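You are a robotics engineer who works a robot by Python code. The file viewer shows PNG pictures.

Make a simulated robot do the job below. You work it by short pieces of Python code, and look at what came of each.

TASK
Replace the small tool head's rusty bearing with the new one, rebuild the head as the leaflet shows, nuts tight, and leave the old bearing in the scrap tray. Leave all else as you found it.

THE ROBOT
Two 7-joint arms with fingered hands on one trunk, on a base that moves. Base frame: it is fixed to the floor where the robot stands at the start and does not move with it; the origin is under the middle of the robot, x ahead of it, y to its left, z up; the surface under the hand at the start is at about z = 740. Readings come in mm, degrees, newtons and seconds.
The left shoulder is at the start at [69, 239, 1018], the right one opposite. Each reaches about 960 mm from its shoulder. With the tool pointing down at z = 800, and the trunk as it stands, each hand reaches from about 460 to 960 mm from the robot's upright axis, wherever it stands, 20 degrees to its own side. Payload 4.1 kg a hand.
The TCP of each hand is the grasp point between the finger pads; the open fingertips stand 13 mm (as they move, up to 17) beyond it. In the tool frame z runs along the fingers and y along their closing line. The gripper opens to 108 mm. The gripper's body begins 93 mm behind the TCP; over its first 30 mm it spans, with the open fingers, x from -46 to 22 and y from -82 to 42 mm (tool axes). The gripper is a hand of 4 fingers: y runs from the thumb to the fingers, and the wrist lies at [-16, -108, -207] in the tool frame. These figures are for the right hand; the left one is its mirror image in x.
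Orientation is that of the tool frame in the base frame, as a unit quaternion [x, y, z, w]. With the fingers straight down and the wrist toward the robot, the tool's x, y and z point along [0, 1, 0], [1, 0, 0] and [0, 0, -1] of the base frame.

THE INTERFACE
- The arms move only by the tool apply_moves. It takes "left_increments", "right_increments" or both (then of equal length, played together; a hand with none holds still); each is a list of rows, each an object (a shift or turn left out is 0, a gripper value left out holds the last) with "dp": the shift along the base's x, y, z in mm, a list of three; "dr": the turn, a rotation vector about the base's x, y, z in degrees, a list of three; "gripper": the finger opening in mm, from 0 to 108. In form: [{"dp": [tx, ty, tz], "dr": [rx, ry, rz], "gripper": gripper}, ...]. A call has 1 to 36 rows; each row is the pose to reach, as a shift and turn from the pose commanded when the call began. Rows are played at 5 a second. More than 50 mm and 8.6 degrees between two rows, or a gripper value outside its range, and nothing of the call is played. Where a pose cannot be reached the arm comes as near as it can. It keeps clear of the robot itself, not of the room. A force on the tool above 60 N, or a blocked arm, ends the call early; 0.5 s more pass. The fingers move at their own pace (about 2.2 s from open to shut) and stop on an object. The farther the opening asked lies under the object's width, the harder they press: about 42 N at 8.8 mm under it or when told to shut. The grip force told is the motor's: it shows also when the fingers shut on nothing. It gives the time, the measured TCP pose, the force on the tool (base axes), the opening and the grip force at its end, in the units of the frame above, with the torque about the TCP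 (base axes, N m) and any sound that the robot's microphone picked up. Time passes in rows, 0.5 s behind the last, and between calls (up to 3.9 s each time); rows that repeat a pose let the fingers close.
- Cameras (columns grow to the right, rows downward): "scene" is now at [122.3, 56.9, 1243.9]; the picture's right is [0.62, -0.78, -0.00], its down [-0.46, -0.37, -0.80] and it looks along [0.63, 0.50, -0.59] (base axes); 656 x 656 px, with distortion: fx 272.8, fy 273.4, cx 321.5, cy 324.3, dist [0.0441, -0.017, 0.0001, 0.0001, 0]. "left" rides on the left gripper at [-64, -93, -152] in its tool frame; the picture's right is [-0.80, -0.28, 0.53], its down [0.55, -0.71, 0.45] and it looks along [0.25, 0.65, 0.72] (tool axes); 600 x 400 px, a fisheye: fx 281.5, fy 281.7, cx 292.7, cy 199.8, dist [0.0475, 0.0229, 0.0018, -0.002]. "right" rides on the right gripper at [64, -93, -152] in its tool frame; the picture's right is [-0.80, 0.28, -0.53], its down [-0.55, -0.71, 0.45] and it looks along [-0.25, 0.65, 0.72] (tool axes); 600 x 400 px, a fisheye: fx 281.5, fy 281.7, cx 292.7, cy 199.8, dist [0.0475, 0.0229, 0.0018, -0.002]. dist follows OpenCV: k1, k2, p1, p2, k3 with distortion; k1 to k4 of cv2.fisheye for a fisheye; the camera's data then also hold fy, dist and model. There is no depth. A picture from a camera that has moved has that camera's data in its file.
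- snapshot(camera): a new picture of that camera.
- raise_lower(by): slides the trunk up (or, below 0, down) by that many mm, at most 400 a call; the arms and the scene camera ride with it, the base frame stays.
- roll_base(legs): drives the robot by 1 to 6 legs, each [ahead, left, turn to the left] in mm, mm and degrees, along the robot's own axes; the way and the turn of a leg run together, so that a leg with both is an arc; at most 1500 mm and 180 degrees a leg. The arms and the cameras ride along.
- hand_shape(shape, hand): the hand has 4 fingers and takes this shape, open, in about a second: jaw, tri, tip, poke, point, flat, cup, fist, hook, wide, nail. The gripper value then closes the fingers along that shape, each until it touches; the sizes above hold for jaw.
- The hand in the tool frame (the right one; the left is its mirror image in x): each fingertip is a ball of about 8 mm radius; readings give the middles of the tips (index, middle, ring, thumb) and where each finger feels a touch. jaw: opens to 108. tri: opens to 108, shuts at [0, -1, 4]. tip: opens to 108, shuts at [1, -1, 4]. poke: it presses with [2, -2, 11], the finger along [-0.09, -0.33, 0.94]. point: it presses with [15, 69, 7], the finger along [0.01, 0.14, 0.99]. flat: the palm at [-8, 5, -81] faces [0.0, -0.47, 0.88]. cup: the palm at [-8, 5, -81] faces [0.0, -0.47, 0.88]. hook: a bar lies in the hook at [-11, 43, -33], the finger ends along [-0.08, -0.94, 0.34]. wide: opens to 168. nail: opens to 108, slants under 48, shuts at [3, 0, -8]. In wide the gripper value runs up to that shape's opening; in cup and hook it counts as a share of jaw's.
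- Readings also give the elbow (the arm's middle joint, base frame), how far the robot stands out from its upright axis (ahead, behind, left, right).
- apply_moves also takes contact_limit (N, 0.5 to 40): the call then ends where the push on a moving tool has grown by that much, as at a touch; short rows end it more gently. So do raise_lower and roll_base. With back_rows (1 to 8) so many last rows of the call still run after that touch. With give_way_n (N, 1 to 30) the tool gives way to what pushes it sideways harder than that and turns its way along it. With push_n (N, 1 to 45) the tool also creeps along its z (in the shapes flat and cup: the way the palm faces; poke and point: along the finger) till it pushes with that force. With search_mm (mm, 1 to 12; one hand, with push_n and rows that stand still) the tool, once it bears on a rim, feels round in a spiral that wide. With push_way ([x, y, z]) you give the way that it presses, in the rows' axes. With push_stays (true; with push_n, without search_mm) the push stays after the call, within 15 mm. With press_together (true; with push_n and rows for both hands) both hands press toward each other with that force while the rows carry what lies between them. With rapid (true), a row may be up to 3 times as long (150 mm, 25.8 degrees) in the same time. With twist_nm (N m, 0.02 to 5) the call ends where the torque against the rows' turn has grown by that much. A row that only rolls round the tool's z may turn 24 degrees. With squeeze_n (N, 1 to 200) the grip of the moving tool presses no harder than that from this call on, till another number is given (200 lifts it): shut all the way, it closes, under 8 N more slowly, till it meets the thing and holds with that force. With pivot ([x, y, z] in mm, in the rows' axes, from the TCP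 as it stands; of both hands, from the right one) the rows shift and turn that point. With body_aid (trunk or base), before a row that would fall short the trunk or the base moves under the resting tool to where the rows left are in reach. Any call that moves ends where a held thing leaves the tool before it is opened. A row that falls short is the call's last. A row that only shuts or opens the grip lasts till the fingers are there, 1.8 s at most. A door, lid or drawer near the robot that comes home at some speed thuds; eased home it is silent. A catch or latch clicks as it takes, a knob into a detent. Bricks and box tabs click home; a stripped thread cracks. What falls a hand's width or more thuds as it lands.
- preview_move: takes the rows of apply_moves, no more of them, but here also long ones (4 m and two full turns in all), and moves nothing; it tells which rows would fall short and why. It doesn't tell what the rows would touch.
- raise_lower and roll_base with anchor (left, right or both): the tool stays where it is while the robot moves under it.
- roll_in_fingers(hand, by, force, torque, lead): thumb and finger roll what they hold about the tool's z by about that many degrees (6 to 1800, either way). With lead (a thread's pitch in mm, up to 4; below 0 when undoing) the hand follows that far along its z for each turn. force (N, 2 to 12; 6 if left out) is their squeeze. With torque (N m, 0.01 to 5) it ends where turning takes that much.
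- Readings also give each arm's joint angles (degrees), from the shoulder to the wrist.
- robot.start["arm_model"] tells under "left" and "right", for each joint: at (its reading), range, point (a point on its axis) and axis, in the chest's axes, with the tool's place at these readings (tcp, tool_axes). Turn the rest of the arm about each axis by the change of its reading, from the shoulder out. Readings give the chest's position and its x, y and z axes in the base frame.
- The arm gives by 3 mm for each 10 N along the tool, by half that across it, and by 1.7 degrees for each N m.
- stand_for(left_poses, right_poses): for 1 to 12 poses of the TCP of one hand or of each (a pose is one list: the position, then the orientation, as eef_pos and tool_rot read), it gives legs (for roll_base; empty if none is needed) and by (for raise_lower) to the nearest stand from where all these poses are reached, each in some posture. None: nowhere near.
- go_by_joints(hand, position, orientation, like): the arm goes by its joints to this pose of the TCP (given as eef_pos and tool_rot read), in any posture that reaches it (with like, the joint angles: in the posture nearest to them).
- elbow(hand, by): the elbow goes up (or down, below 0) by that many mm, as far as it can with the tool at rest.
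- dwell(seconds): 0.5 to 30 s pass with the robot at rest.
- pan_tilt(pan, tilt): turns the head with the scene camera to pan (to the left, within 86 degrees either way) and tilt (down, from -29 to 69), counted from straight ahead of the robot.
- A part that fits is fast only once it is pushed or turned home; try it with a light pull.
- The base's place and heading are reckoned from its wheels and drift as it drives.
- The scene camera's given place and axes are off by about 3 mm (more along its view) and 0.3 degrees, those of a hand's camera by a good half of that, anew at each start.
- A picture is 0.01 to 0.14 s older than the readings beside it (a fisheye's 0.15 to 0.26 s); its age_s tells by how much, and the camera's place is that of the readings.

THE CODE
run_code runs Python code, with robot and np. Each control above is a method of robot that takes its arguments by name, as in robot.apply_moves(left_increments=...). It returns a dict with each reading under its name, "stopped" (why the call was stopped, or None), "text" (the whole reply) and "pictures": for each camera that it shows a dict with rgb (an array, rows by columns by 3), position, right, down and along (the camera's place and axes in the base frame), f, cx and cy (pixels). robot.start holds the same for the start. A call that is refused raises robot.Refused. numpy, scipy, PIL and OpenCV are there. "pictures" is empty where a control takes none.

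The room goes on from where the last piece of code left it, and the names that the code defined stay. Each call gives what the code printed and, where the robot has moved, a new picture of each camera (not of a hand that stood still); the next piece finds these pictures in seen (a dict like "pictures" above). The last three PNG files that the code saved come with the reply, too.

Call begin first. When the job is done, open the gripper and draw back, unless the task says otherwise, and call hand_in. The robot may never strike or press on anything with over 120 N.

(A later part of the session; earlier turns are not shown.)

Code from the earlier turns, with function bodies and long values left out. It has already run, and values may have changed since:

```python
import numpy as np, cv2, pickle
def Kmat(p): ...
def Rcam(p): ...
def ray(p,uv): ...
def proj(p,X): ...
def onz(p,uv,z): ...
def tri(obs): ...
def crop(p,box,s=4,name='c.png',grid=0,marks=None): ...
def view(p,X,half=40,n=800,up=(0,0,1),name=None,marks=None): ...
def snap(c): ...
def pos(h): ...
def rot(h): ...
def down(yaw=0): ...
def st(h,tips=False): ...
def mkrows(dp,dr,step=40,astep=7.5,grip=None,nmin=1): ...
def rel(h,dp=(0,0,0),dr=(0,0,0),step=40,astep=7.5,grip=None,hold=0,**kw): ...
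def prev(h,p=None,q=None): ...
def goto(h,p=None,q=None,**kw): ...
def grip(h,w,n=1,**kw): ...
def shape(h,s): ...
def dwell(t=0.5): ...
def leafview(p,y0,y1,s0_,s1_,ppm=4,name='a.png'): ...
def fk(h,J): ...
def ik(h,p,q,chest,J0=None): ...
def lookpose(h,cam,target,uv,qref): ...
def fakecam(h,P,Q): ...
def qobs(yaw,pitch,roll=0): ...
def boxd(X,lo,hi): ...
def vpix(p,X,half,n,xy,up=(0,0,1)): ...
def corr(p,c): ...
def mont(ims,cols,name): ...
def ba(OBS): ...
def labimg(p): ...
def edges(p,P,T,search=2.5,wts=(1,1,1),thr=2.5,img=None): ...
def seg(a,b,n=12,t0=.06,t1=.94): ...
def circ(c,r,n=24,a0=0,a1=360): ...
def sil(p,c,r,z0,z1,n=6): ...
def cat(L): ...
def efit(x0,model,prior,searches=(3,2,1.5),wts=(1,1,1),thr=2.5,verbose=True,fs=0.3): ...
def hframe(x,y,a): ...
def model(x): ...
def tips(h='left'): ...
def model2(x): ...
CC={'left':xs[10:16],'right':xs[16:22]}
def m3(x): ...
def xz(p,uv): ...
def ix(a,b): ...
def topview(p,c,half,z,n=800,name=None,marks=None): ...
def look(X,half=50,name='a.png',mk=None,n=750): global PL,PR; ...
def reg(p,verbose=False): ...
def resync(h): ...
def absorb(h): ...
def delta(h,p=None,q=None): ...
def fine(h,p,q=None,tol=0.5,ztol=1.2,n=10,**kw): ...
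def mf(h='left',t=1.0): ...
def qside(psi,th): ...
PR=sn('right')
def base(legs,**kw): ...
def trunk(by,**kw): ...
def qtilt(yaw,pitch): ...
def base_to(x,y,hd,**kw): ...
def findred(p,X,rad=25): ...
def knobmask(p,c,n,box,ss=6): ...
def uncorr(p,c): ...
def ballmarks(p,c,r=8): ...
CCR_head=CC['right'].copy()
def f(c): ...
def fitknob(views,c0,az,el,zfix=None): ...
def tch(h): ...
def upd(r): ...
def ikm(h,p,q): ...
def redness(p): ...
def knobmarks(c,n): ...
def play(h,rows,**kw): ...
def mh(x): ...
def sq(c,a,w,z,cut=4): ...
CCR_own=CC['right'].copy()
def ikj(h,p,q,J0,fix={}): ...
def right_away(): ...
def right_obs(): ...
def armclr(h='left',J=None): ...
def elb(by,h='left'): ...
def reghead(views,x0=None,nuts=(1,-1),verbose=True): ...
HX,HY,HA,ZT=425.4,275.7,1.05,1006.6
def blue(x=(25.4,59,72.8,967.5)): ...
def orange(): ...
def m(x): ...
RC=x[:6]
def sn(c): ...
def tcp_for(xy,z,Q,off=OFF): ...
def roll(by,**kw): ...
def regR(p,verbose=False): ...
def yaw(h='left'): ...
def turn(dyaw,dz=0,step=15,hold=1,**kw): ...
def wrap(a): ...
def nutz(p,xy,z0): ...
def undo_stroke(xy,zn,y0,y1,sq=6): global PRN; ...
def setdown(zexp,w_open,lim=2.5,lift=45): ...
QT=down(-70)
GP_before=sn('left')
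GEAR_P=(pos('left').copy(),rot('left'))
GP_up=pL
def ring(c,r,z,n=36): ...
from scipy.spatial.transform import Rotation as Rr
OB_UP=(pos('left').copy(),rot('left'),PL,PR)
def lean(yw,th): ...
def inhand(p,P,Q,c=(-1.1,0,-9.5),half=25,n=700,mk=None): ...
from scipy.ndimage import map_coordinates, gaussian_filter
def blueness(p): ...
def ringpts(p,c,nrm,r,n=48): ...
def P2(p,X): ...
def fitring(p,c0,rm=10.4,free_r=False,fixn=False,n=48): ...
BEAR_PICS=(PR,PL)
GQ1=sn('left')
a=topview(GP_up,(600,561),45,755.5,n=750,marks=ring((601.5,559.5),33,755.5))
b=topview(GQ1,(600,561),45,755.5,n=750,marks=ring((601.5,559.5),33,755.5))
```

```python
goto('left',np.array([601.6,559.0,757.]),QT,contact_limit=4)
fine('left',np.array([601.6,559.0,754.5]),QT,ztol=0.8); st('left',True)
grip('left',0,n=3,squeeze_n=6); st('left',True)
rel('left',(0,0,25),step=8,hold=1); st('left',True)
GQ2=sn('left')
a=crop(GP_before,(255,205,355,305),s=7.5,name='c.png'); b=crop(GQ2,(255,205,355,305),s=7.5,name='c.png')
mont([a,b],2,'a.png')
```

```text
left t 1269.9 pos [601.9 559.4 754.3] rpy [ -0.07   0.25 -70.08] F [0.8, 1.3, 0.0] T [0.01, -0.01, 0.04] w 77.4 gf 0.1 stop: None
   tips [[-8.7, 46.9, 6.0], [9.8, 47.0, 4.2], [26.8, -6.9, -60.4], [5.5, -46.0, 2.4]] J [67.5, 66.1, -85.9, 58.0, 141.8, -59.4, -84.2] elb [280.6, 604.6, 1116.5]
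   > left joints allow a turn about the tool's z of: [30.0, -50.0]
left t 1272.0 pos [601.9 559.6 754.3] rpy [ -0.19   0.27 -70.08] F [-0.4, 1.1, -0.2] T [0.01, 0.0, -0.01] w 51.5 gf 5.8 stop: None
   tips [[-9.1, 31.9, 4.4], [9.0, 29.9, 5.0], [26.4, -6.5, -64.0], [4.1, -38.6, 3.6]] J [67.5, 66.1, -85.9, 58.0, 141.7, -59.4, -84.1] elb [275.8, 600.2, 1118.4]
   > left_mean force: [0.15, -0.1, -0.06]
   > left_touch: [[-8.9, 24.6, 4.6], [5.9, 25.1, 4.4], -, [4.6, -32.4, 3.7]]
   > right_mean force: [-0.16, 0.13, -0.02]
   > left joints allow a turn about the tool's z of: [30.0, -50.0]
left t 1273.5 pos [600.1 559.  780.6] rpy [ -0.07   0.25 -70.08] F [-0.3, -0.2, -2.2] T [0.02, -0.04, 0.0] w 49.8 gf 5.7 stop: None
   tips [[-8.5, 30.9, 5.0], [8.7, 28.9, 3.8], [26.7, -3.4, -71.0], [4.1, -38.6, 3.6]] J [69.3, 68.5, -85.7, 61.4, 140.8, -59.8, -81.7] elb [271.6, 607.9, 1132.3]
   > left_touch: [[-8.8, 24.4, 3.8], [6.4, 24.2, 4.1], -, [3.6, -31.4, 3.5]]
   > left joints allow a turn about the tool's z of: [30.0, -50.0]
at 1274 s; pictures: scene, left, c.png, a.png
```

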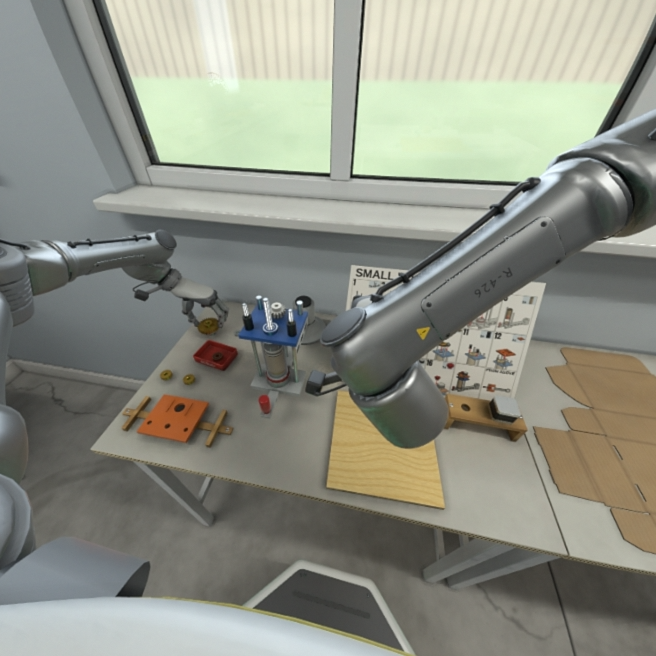

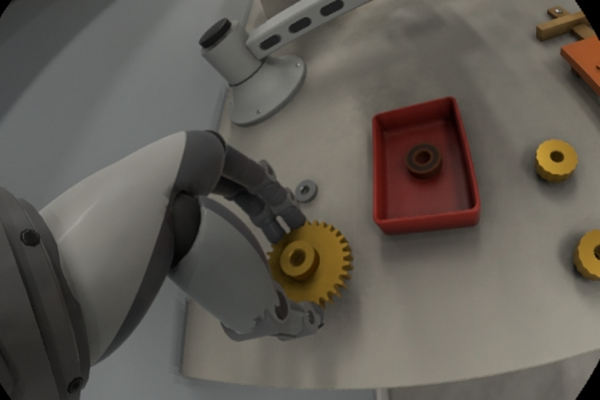

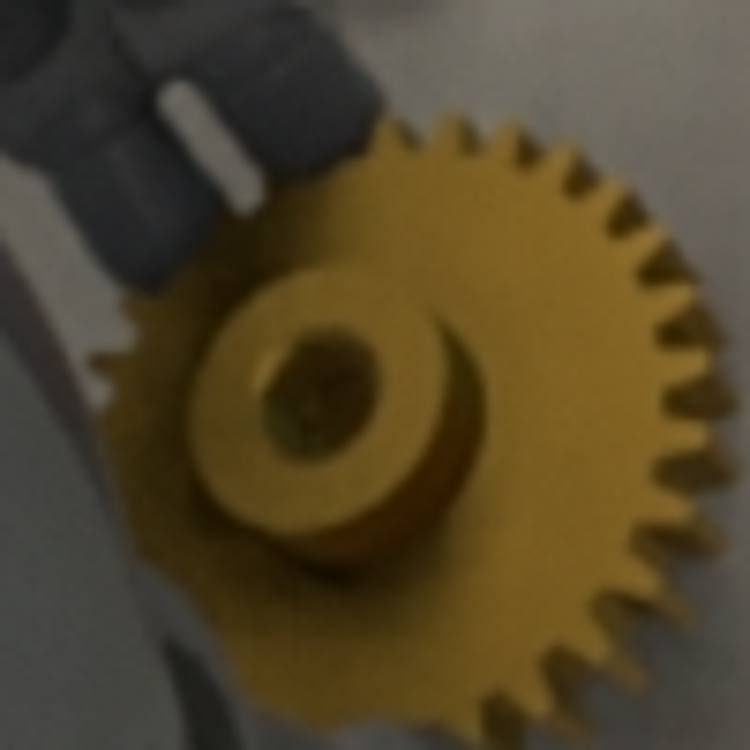

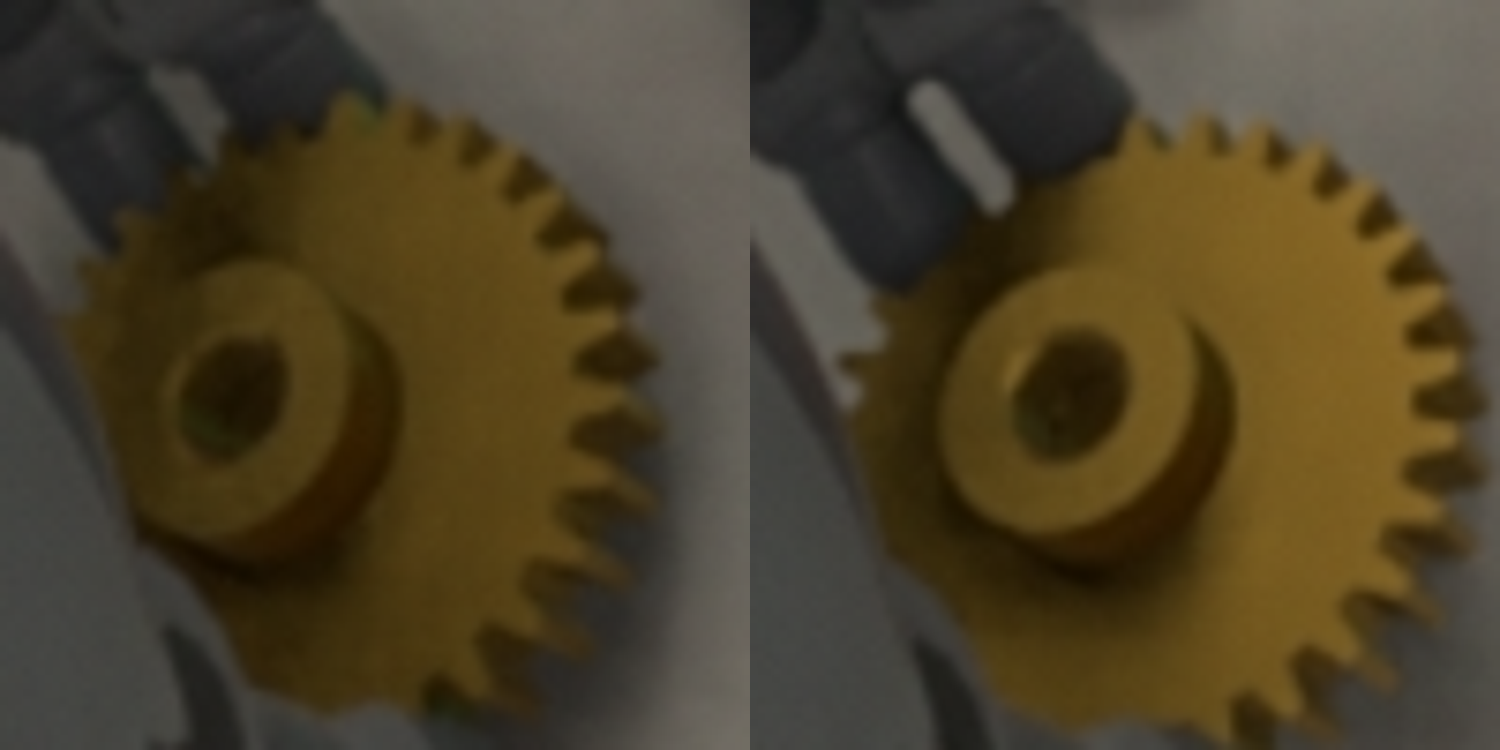

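```python
def gray(p,ch=None):
    im=p['rgb'].astype(float); return gaussian_filter(np.log(im[...,0]+im[...,1]*0.5+10),0.5)
def basis(nx,ny):
    n=np.array([nx,ny,1.]); n/=np.linalg.norm(n); a=np.array([1,0,0.])-n*n[0]; a/=np.linalg.norm(a); return a,np.cross(n,a),n
def polar(p,x,rs,ts,h=0,img=None):
    a,b,n=basis(x[3],x[4]); G=gray(p) if img is None else img
    X=np.array(x[:3])+h*n+rs[:,None,None]*(np.cos(ts)[None,:,None]*a+np.sin(ts)[None,:,None]*b)
    U=P2(p,X.reshape(-1,3)).reshape(len(rs),len(ts),2)
    return map_coordinates(G,[U[...,1],U[...,0]],order=1)
def gearmarks(x,ph=None):
    a,b,n=basis(x[3],x[4]); c=np.array(x[:3]); out=[]
    for r,h,N in ((12.5,8,24),(6,8,12),(12.5,0,24),(28.5,0,32),(33,0,32)):
        for t in np.arange(N)*2*np.pi/N: 
            if ph is not None and N==32: t=t+np.radians(ph)+(np.pi/32 if r<30 else 0)
            out.append(c+h*n+r*(np.cos(t)*a+np.sin(t)*b))
    return out
Pg,Qg=pos('left'),rot('left')
X0=GEAR_P[0]+GEAR_P[1].apply([0.6,-1.2,-1.9]); X1=Pg+Qg.apply([-5,-4,0])
a=view(GP_before,X0,half=40,n=750,marks=gearmarks([*X0,0,0])); b=view(GQ2,X1,half=40,n=750,marks=gearmarks([*X1,0,0]))
mont([a,b],2,'a.png')
```

```text
at 1274 s; pictures: a.png
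```

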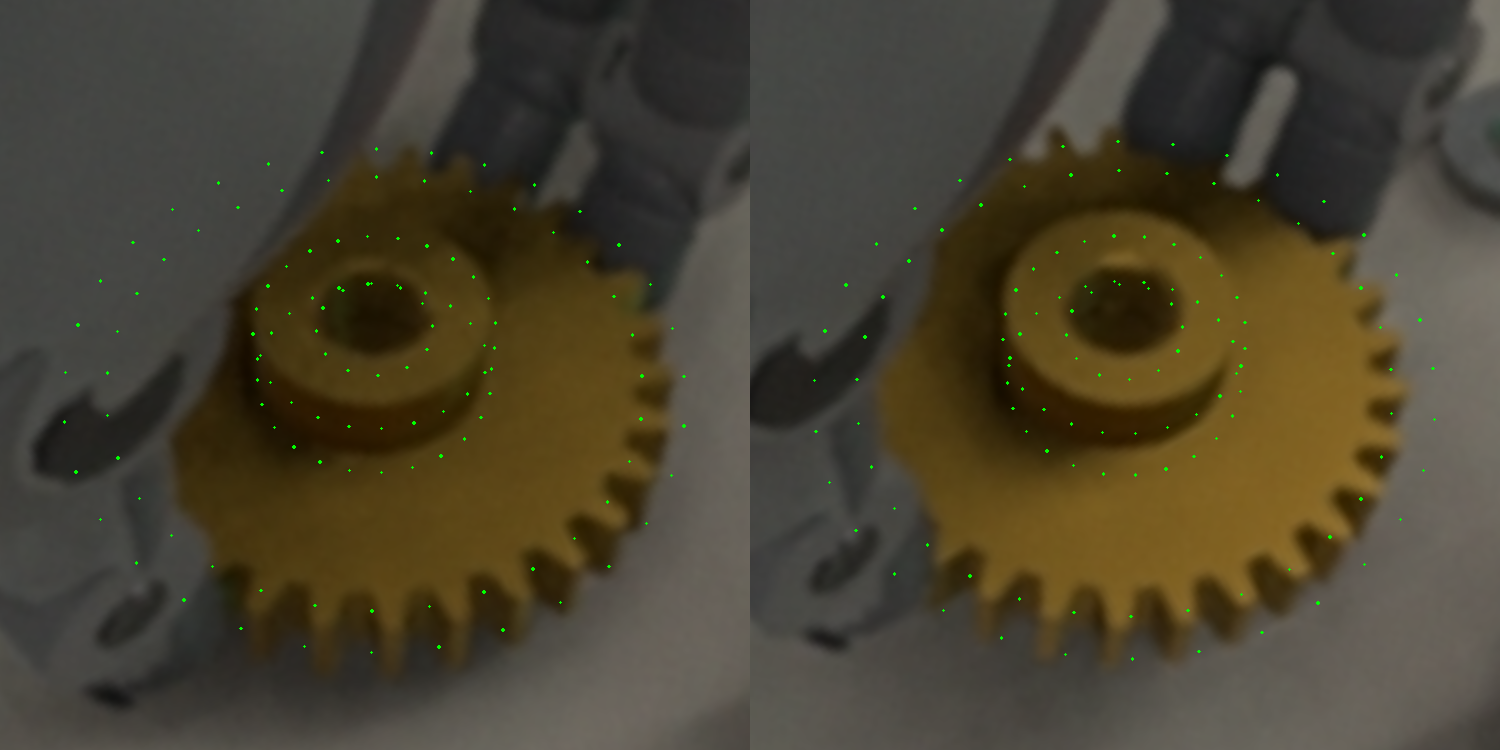

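```python
goto('left',np.array([603.5,559.3,762.]),QT,step=8); st('left'); print(tch('left'))
r=rel('left',(0,0,-12),step=1.2,contact_limit=2.5); st('left',True); print(mf())
GQ3=sn('left'); P3=pos('left')
play('left',[{'dp':[0,0,0],'gripper':58},{'dp':[0,0,0.5],'gripper':66},{'dp':[0,0,1],'gripper':70},{'dp':[0,0,1],'gripper':70}]); st('left',True)
rel('left',(0,0,30),step=10,hold=1); st('left')
GQ4=sn('left')
a=topview(GQ3,(600,561),45,754,n=750,marks=ring((600,560),33,754)); b=topview(GQ4,(600,561),45,754,n=750,marks=ring((600,560),33,754))
mont([a,b],2,'a.png')
```

```text
left t 1274.6 pos [603.2 558.  762. ] rpy [ -0.07   0.25 -70.19] F [0.7, -0.1, -2.2] T [-0.02, -0.02, -0.02] w 49.8 gf 5.5 stop: None
   > left_touch: [[-9.0, 26.0, 4.1], [6.4, 24.5, 3.7], -, [3.1, -30.9, 2.8]]
   > left joints allow a turn about the tool's z of: [30.0, -50.0]
[[-9.0, 26.0, 4.1], [6.4, 24.5, 3.7], [3.1, -30.9, 2.8]]
left t 1276.5 pos [603.7 558.7 758. ] rpy [ -0.07   0.25 -70.08] F [-0.7, 0.4, -1.1] T [-0.04, -0.06, 0.01] w 50.1 gf 6.4 stop: stopped in row 7 (left hand): the force on the tool changed by as much as was asked; the commanded pose now lies on the row's line, as far along as the tool got
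   tips [[-8.5, 30.9, 5.0], [8.7, 28.9, 3.8], [26.7, -3.4, -71.0], [4.1, -38.6, 3.6]] J [66.9, 66.0, -84.0, 57.9, 140.4, -60.1, -83.5] elb [275.5, 601.3, 1115.6]
   > left_touch: [[-8.6, 25.5, 3.7], [6.1, 24.3, 4.0], -, [2.8, -31.5, 3.0]]
   > left joints allow a turn about the tool's z of: [20.0, -50.0]
   > stopped in row 7 (left hand): the force on the tool changed by as much as was asked; the commanded pose now lies on the row's line, as far along as the tool got
[-0.26  0.01 -1.39]
left t 1279.8 pos [603.6 559.5 759.1] rpy [ -0.07   0.25 -70.08] F [-0.4, 0.5, 0.1] T [-0.02, 0.01, 0.01] w 69.1 gf 0.1 stop: None
   tips [[-10.4, 42.2, 4.4], [8.6, 41.7, 4.1], [26.7, -8.5, -60.2], [4.7, -42.9, 3.3]] J [66.9, 66.2, -84.1, 58.3, 140.3, -59.9, -83.2] elb [272.7, 605.8, 1116.3]
   > left joints allow a turn about the tool's z of: [30.0, -50.0]
left t 1280.6 pos [604.7 559.  788.3] rpy [ -0.05   0.36 -70.08] F [-0.8, -0.1, 0.6] T [-0.04, 0.01, 0.03] w 69.1 gf 0.0 stop: None
   > left joints allow a turn about the tool's z of: [30.0, -40.0]
at 1281 s; pictures: scene, left, a.png
```

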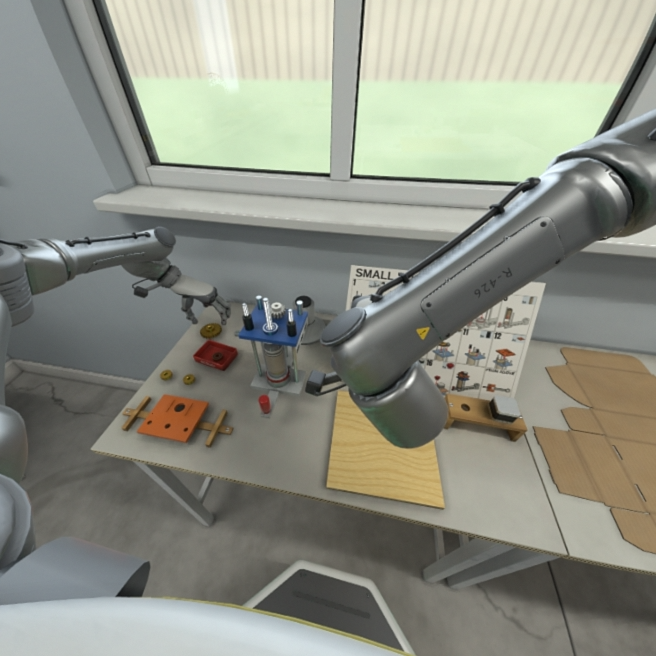

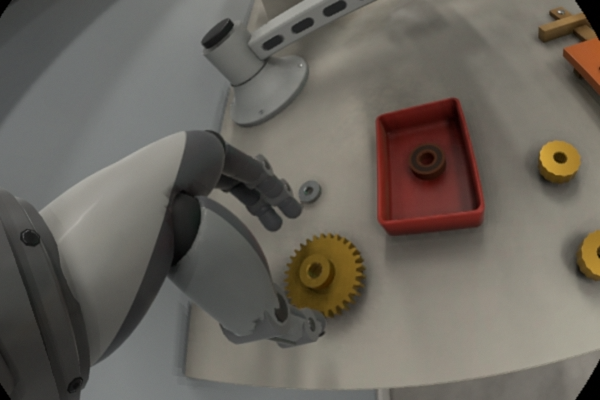

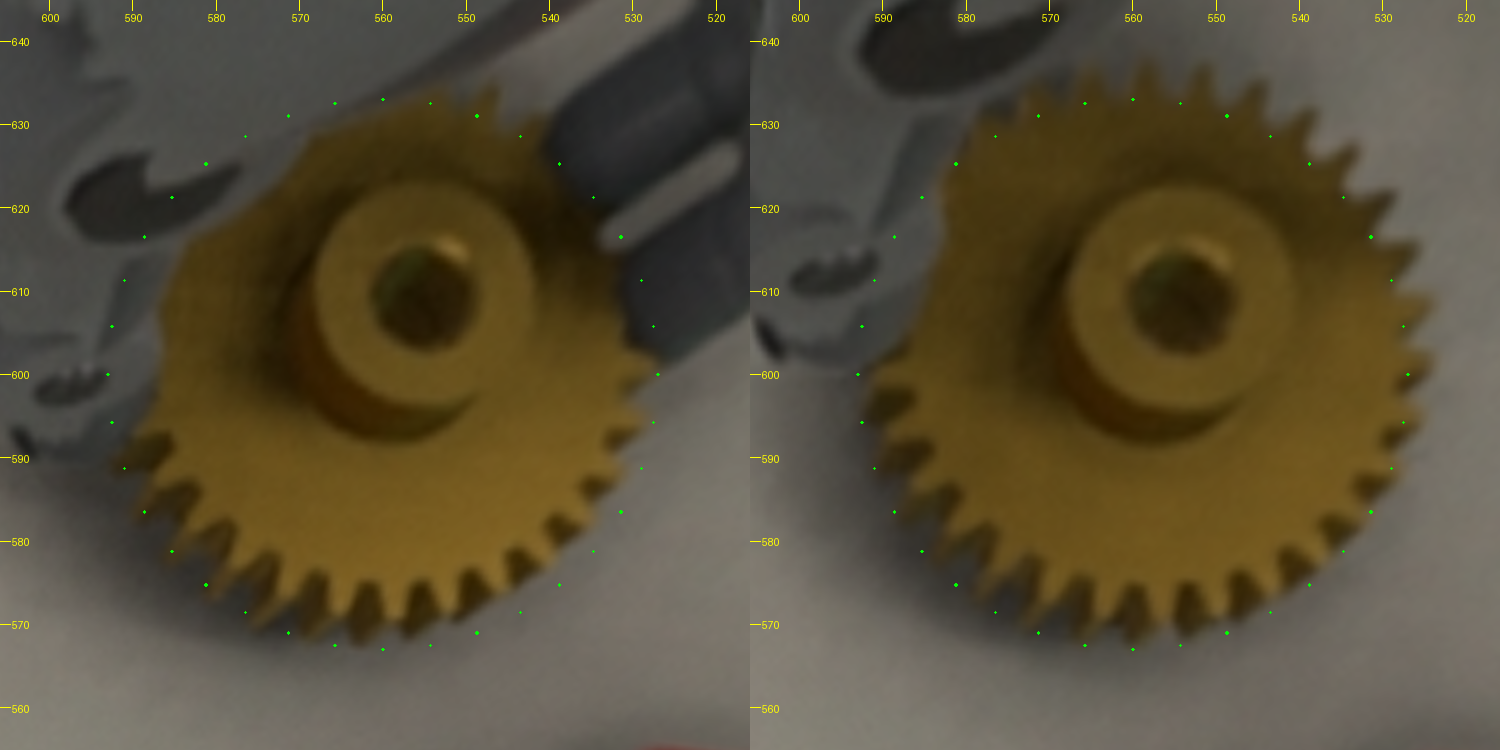

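```python
goto('left',np.array([600,640,800.]),QT); dwell(0.5); GQ5=sn('left')
goto('left',np.array([640,520,800.]),QT); dwell(0.5); GQ6=sn('left'); st('left')
ims=[topview(p,(605,556),40,762,n=500,marks=ring((604,557),12.5,762,12)) for p in (GQ4,GQ5,GQ6)]
mont(ims,3,'a.png')
for p in (GQ4,GQ5,GQ6): print(p['position'])
```

```text
left t 1284.5 pos [637.5 521.  799.2] rpy [  0.19  -0.27 -70.08] F [0.1, -0.8, 0.2] T [0.02, 0.0, 0.0] w 68.9 gf 0.2 stop: None
   > left_mean force: [0.27, 0.27, -0.02]
   > right_mean force: [0.08, 0.02, 0.08]
[510.35 619.86 943.69]
[505.93 704.87 951.9 ]
[544.93 582.97 952.91]
at 1284 s; pictures: scene, left, a.png
```

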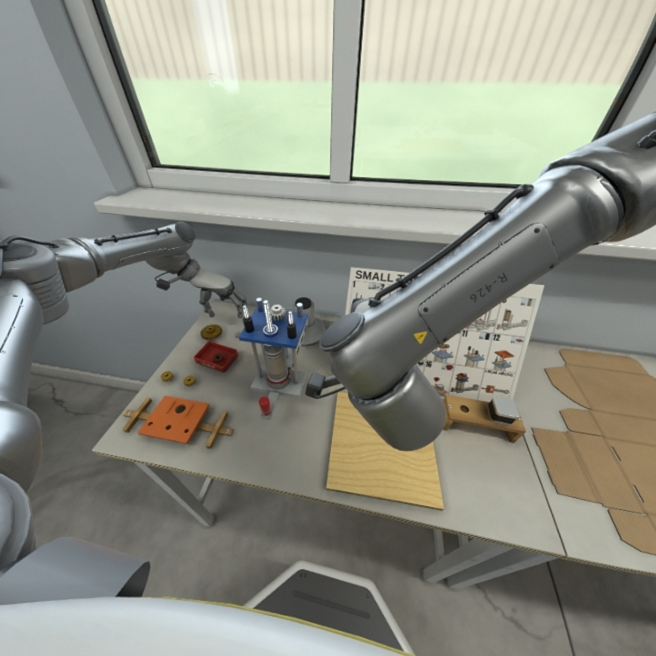

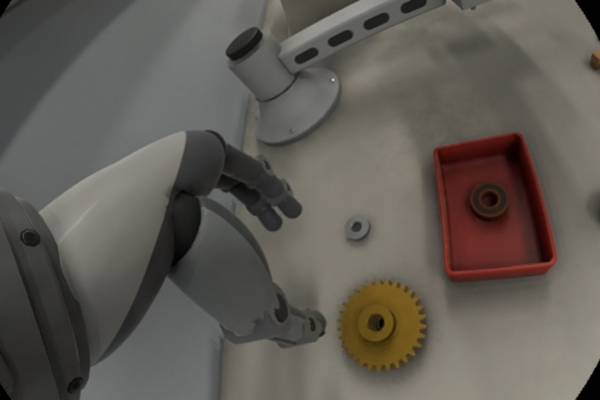

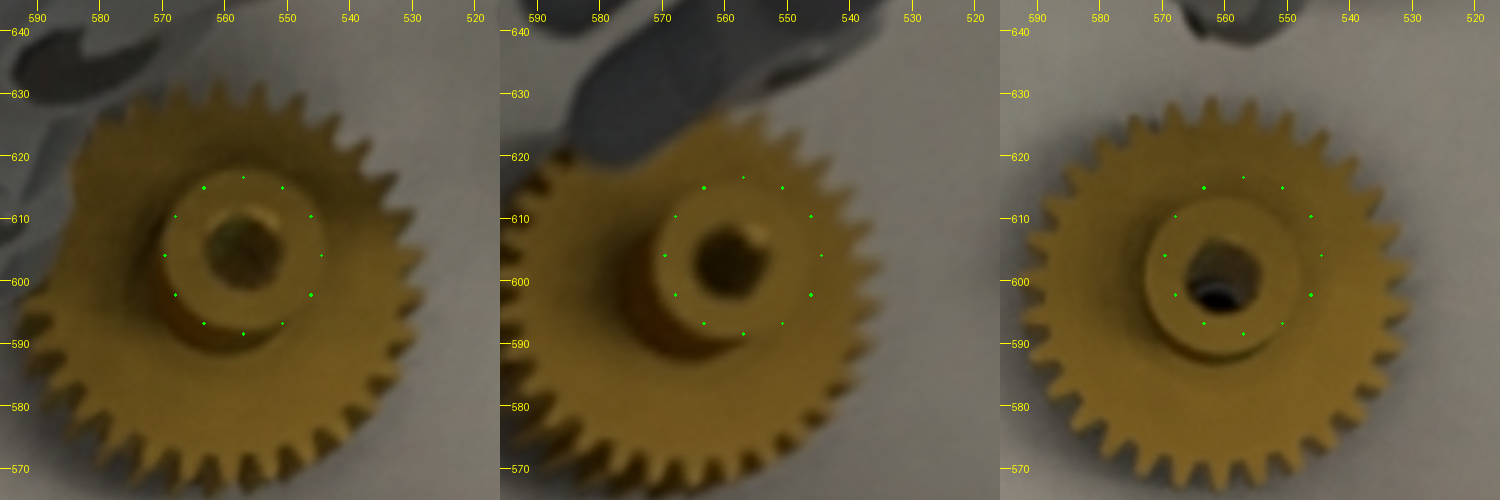

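```python
grip('left',74,n=1)
goto('left',np.array([599.5,560.5,785.]),QT)
goto('left',np.array([599.5,560.5,760.]),QT,contact_limit=4)
fine('left',np.array([599.5,560.5,753.6]),QT,ztol=0.7); st('left',True); print(mf())
GQ7=sn('left')
a=crop(GP_before,(255,205,355,305),s=7.5,name='c.png',grid=10); b=crop(GQ7,(255,205,355,305),s=7.5,name='c.png',grid=10)
mont([a,b],2,'a.png')
```

```text
left t 1291.6 pos [598.9 560.5 753.3] rpy [ -0.23   0.04 -69.83] F [0.5, 0.4, 0.7] T [0.0, -0.02, 0.0] w 73.0 gf 0.0 stop: None
   tips [[-9.8, 43.5, 4.4], [8.8, 43.9, 5.5], [26.7, -8.5, -60.2], [5.0, -44.3, 3.3]] J [63.7, 65.9, -80.1, 58.4, 137.7, -59.9, -82.8] elb [269.8, 605.6, 1110.7]
   > left joints allow a turn about the tool's z of: [30.0, -40.0]
[ 0.26 -0.07 -0.04]
at 1293 s; pictures: scene, left, c.png, a.png
```

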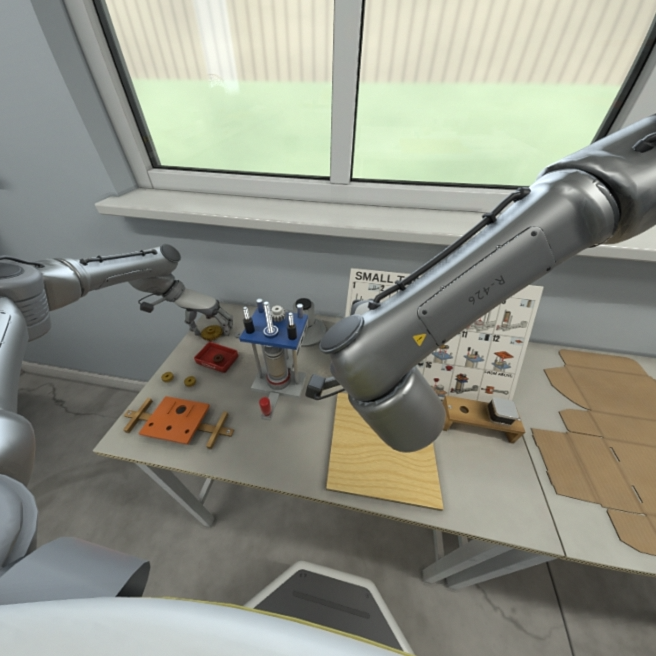

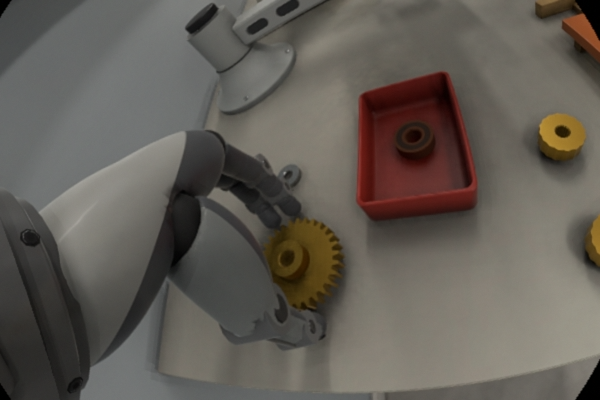

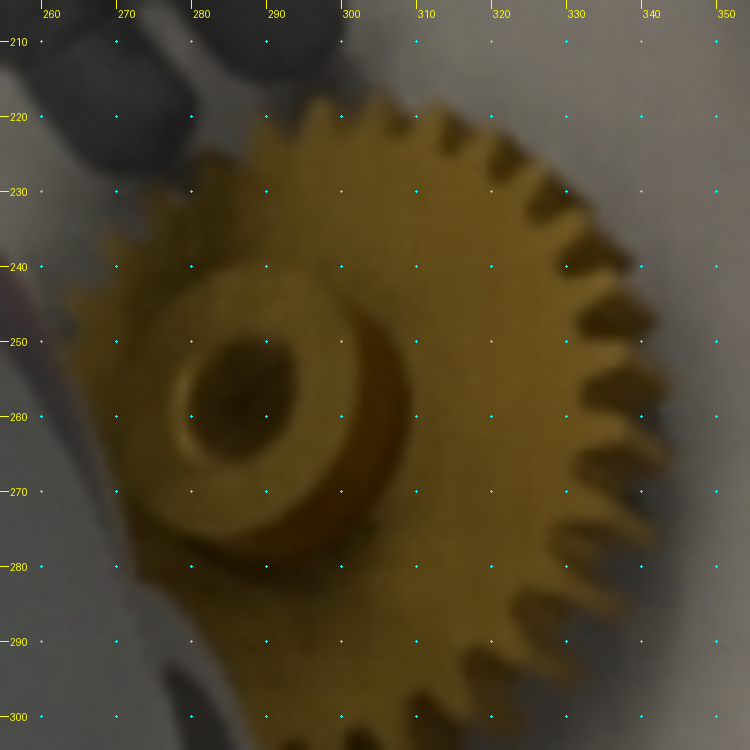

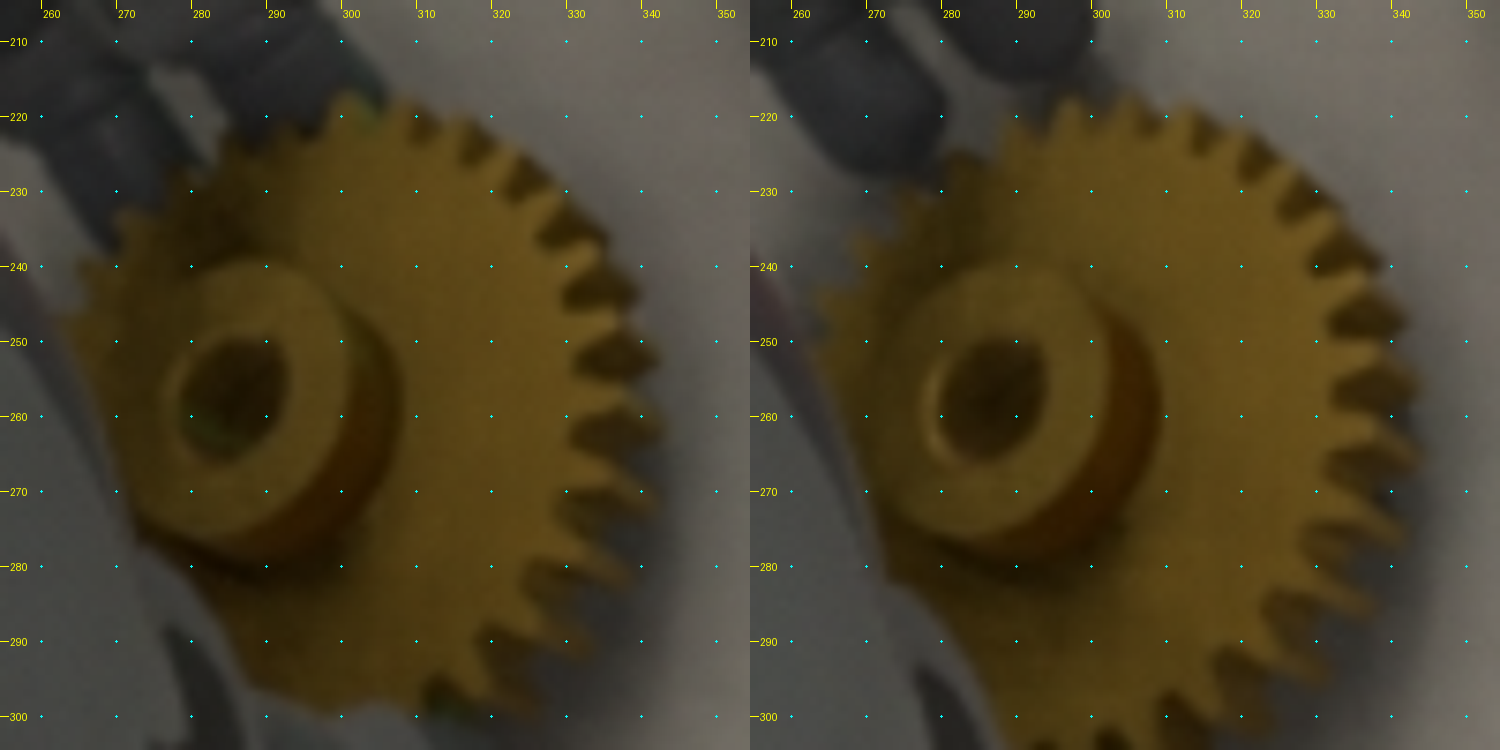

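```python
grip('left',60,n=2); st('left',True)
grip('left',0,n=3,squeeze_n=6); st('left',True)
GQ8=sn('left')
rel('left',(0,0,15),step=5,hold=3); st('left',True)
GQ9=sn('left')
ims=[crop(p,(255,205,355,305),s=5,name='c.png',grid=10) for p in (GP_before,GQ8,GQ9)]
mont(ims,3,'a.png')
```

```text
left t 1293.8 pos [599.  560.8 753.8] rpy [ -0.23   0.04 -69.83] F [-0.8, 0.7, 0.3] T [-0.04, -0.03, -0.02] w 60.2 gf 0.0 stop: None
   tips [[-9.4, 38.0, 3.4], [9.5, 37.6, 3.6], [26.7, -8.5, -60.2], [4.9, -38.3, 2.9]] J [63.7, 66.0, -80.1, 58.5, 137.7, -59.8, -82.7] elb [269.8, 605.6, 1110.7]
   > left_mean force: [-0.08, 0.0, -0.01]
   > right_mean force: [-0.15, 0.05, -0.03]
   > left joints allow a turn about the tool's z of: [30.0, -40.0]
left t 1295.5 pos [599.1 560.9 753.8] rpy [ -0.23   0.04 -69.83] F [-0.9, 0.6, -0.5] T [0.02, 0.01, 0.01] w 51.9 gf 6.4 stop: None
   tips [[-9.9, 32.2, 3.8], [9.0, 34.1, 4.7], [26.6, -7.0, -68.7], [2.8, -35.3, 2.7]] J [63.7, 66.0, -80.1, 58.5, 137.7, -59.8, -82.7] elb [269.8, 605.6, 1110.7]
   > left_mean force: [0.1, 0.37, -0.11]
   > left_touch: [[-8.8, 27.9, 3.5], [6.5, 28.0, 3.5], -, [2.8, -29.4, 3.3]]
   > right_mean force: [-0.25, 0.01, 0.04]
   > left joints allow a turn about the tool's z of: [30.0, -40.0]
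left t 1297.2 pos [599.6 561.1 769.3] rpy [ -0.23   0.04 -69.83] F [-0.8, 0.1, -1.7] T [0.02, -0.03, 0.01] w 51.9 gf 6.1 stop: None
   tips [[-9.9, 32.2, 3.8], [8.5, 32.8, 4.3], [27.3, -4.2, -70.3], [2.8, -35.3, 2.7]] J [64.6, 67.2, -79.8, 60.1, 137.2, -60.4, -81.4] elb [266.0, 608.1, 1120.2]
   > left_mean force: [0.37, -0.29, -2.44]
   > left_touch: [[-9.1, 28.2, 3.5], [6.7, 28.9, 4.0], -, [2.9, -29.3, 2.7]]
   > right_mean force: [0.01, -0.08, 0.08]
   > left joints allow a turn about the tool's z of: [30.0, -40.0]
at 1297 s; pictures: scene, left, c.png, a.png
```

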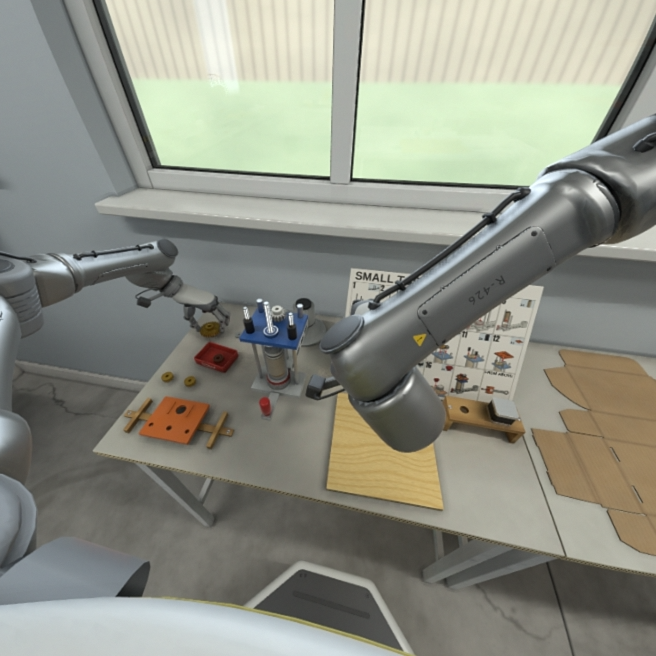

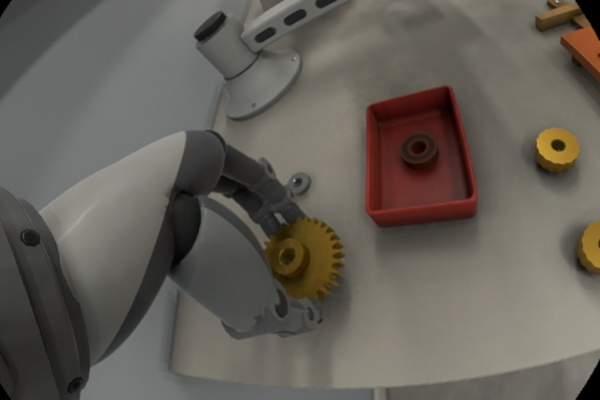

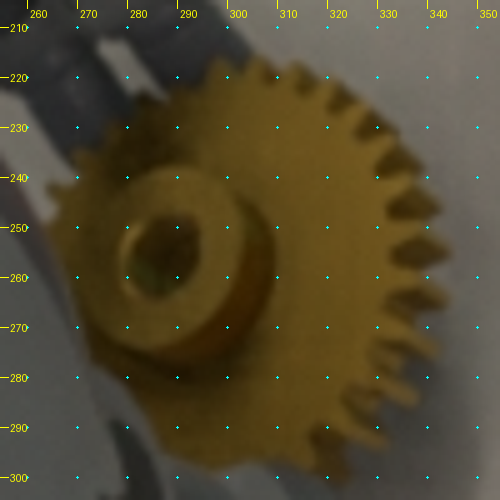

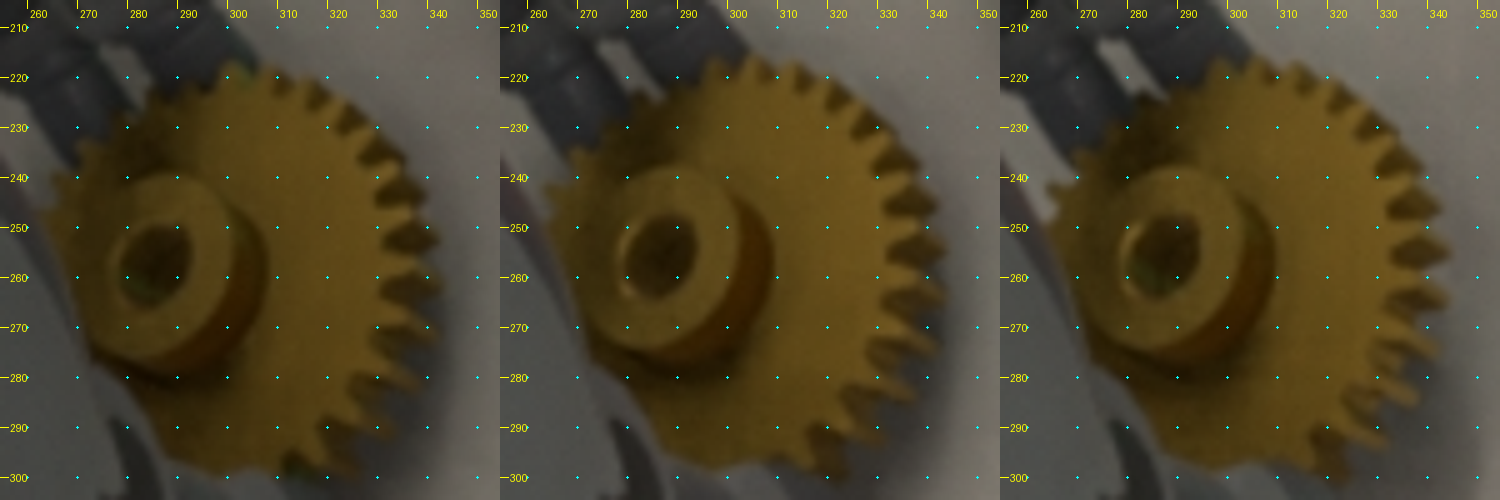

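```python
goto('left',np.array([595,558,820.]),QT)
goto('left',np.array([550,530,960.]),QT)
goto('left',np.array([470,440,1085.]),down(-150)); print(tch('left'))
QG2=down(-220)
goto('left',np.array([425.5,276.0,1080.]),QG2)
goto('left',np.array([425.5,276.0,1062.]),QG2,contact_limit=4); st('left',True)
look(np.array([HX,HY,1055.]),half=45)
```

```text
[[-9.4, 27.7, 3.8], [7.2, 27.4, 3.7], [3.2, -29.1, 2.6]]
left t 1306.0 pos [ 424.8  276.2 1061.3] rpy [  0.41   0.06 140.31] F [0.4, -0.7, -1.3] T [-0.04, 0.01, -0.01] w 51.5 gf 6.3 stop: None
   tips [[-9.9, 32.2, 3.8], [8.8, 33.1, 4.4], [27.3, -4.2, -70.3], [2.8, -35.3, 2.7]] J [110.6, 55.7, -88.5, 110.8, 136.3, -111.1, -143.5] elb [316.8, 482.2, 1337.3]
   > left_touch: [[-9.1, 27.7, 3.8], [7.8, 27.7, 4.1], -, [3.1, -28.6, 3.3]]
   > left joints allow a turn about the tool's z of: [40.0, -160.0]
at 1306 s; pictures: scene, left, a.png
```

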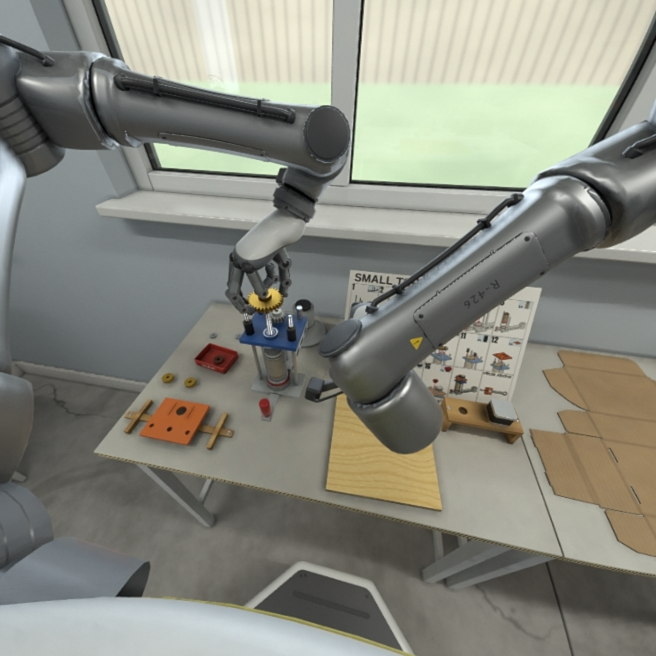

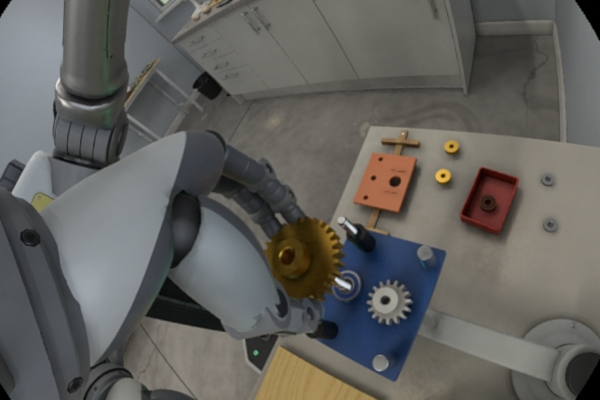

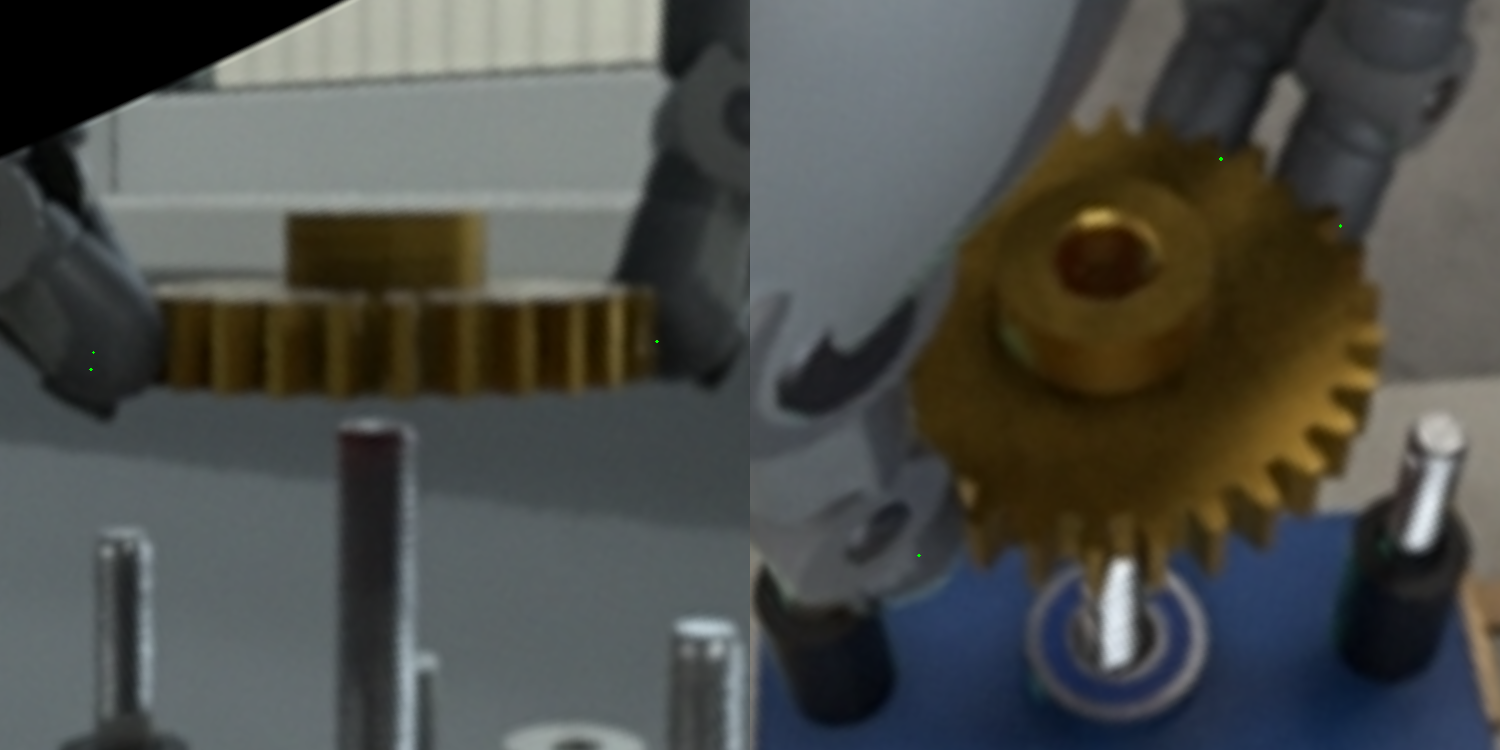

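```python
def latdir(p,X):
    d=np.array(X[:2])-np.array(p['position'][:2]); d/=np.linalg.norm(d); return np.array([d[1],-d[0]])
def corr(dR,dL,X):
    A=np.array([latdir(PR,X),latdir(PL,X)]); return -np.linalg.solve(A,[dR,dL])
d=corr(1.26,-0.25,(HX,HY)); print(d)
rel('left',(d[0],d[1],-1.5),hold=1); st('left')
look(np.array([HX,HY,1055.]),half=30)
```

```text
[-1.55  0.36]
left t 1306.9 pos [ 423.8  276.5 1060.9] rpy [  0.35   0.21 140.31] F [0.1, 0.4, -2.2] T [0.04, -0.01, -0.04] w 51.5 gf 5.9 stop: None
   > left_touch: [[-9.3, 27.5, 3.7], [6.4, 27.8, 5.7], -, [2.1, -29.1, 3.0]]
   > left joints allow a turn about the tool's z of: [40.0, -160.0]
Traceback (most recent call last):
  File "code153", line 7, in <module>
    look(np.array([HX,HY,1055.]),half=30)
    ~~~~^^^^^^^^^^^^^^^^^^^^^^^^^^^^^^^^^
  File "code23", line 9, in look
    PR=sn('right');PL=sn('left')
  File "code79", line 16, in sn
    p=_sn(c); return corr(p,RC) if c=='right' and np.linalg.norm(pos('right')-PO2)<15 else p
  File "code17", line 4, in sn
    p=snap(c); return corr(p,CC[c]) if c in CC else p
                      ~~~~^^^^^^^^^
TypeError: corr() missing 1 required positional argument: 'X'
at 1307 s; pictures: scene
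```

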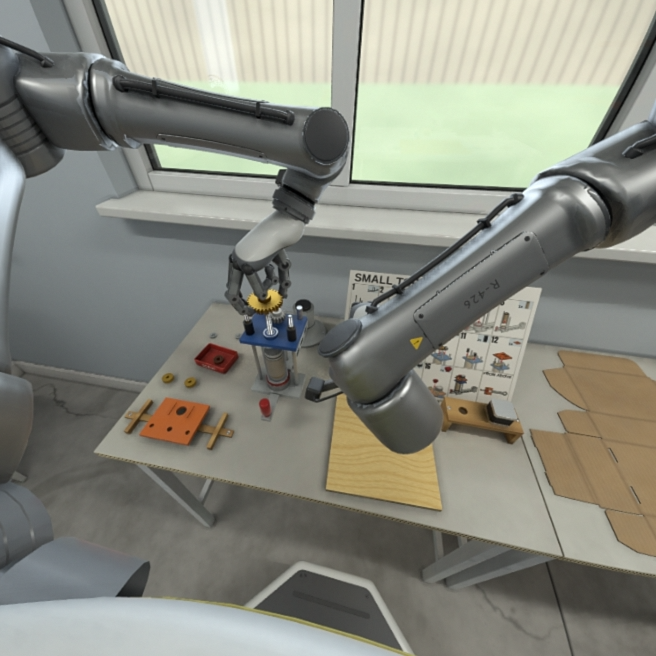

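```python
vcorr=corr
import gc,types
c_=[f for f in gc.get_objects() if isinstance(f,types.FunctionType) and f.__name__=='corr' and f is not vcorr]
print(c_)
print(CC,RC,CCR_head,CCR_own)
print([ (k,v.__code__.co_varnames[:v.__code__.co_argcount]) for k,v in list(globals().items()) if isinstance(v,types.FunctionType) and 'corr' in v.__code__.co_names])
pr=snap('left'); print({k:v for k,v in pr.items() if k!='rgb'})
print({k:v for k,v in GQ9.items() if k!='rgb'})
```

```text
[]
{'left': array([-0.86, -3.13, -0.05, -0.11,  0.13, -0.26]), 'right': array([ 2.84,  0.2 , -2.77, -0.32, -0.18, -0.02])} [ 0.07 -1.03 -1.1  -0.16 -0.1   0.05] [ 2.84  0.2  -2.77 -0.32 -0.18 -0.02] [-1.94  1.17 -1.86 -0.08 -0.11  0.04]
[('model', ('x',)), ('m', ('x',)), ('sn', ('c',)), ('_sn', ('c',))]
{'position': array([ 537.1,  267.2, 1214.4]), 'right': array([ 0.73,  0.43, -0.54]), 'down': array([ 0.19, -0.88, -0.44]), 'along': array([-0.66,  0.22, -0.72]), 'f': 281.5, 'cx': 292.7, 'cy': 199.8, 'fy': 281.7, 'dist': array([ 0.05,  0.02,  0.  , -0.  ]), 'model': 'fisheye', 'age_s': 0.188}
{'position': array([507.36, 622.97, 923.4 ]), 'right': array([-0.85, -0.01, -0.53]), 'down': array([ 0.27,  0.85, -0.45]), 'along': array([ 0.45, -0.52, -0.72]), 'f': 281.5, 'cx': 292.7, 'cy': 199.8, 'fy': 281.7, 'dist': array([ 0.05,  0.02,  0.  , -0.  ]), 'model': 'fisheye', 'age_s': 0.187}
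at 1307 s; pictures: none, as the robot has not moved
```

```python
def mkcorr(sg):
    def f(p,x):
        q=dict(p); M=np.array([p['right'],p['down'],p['along']]).T
        q['position']=np.array(p['position'])+M@np.array(x[:3])
        M2=M@Rr.from_rotvec(sg*np.radians(x[3:6])).as_matrix()
        q['right'],q['down'],q['along']=M2[:,0],M2[:,1],M2[:,2]
        return q
    return f
raw=snap('right')
def dif(a,b):
    Ma=np.array([a['right'],a['down'],a['along']]).T; Mb=np.array([b['right'],b['down'],b['along']]).T
    return Ma.T@(np.array(b['position'])-np.array(a['position'])), np.degrees(Rr.from_matrix(Ma.T@Mb).as_rotvec())
print('raw->PR',dif(raw,PR), CC['right']+RC)
print('raw->BEAR',dif(raw,BEAR_PICS[0]),'OB',dif(raw,OB_UP[3]))
```

```text
raw->PR (array([ 2.96, -0.72, -3.74]), array([-0.49, -0.29,  0.04])) [ 2.91 -0.82 -3.87 -0.48 -0.28  0.03]
raw->BEAR (array([ 2.37, -0.16, -4.79]), array([-0.5 , -0.34, -0.07])) OB (array([ 2.37, -0.97, -4.89]), array([-0.58, -0.28,  0.02]))
at 1307 s; pictures: none, as the robot has not moved
```

```python
corr=mkcorr(1)
print(dif(sn('right'),PR))
look(np.array([HX,HY,1055.]),half=30)
```

```text
(array([0.05, 0.11, 0.13]), array([-0.01, -0.  ,  0.01]))
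at 1307 s; pictures: a.png
```

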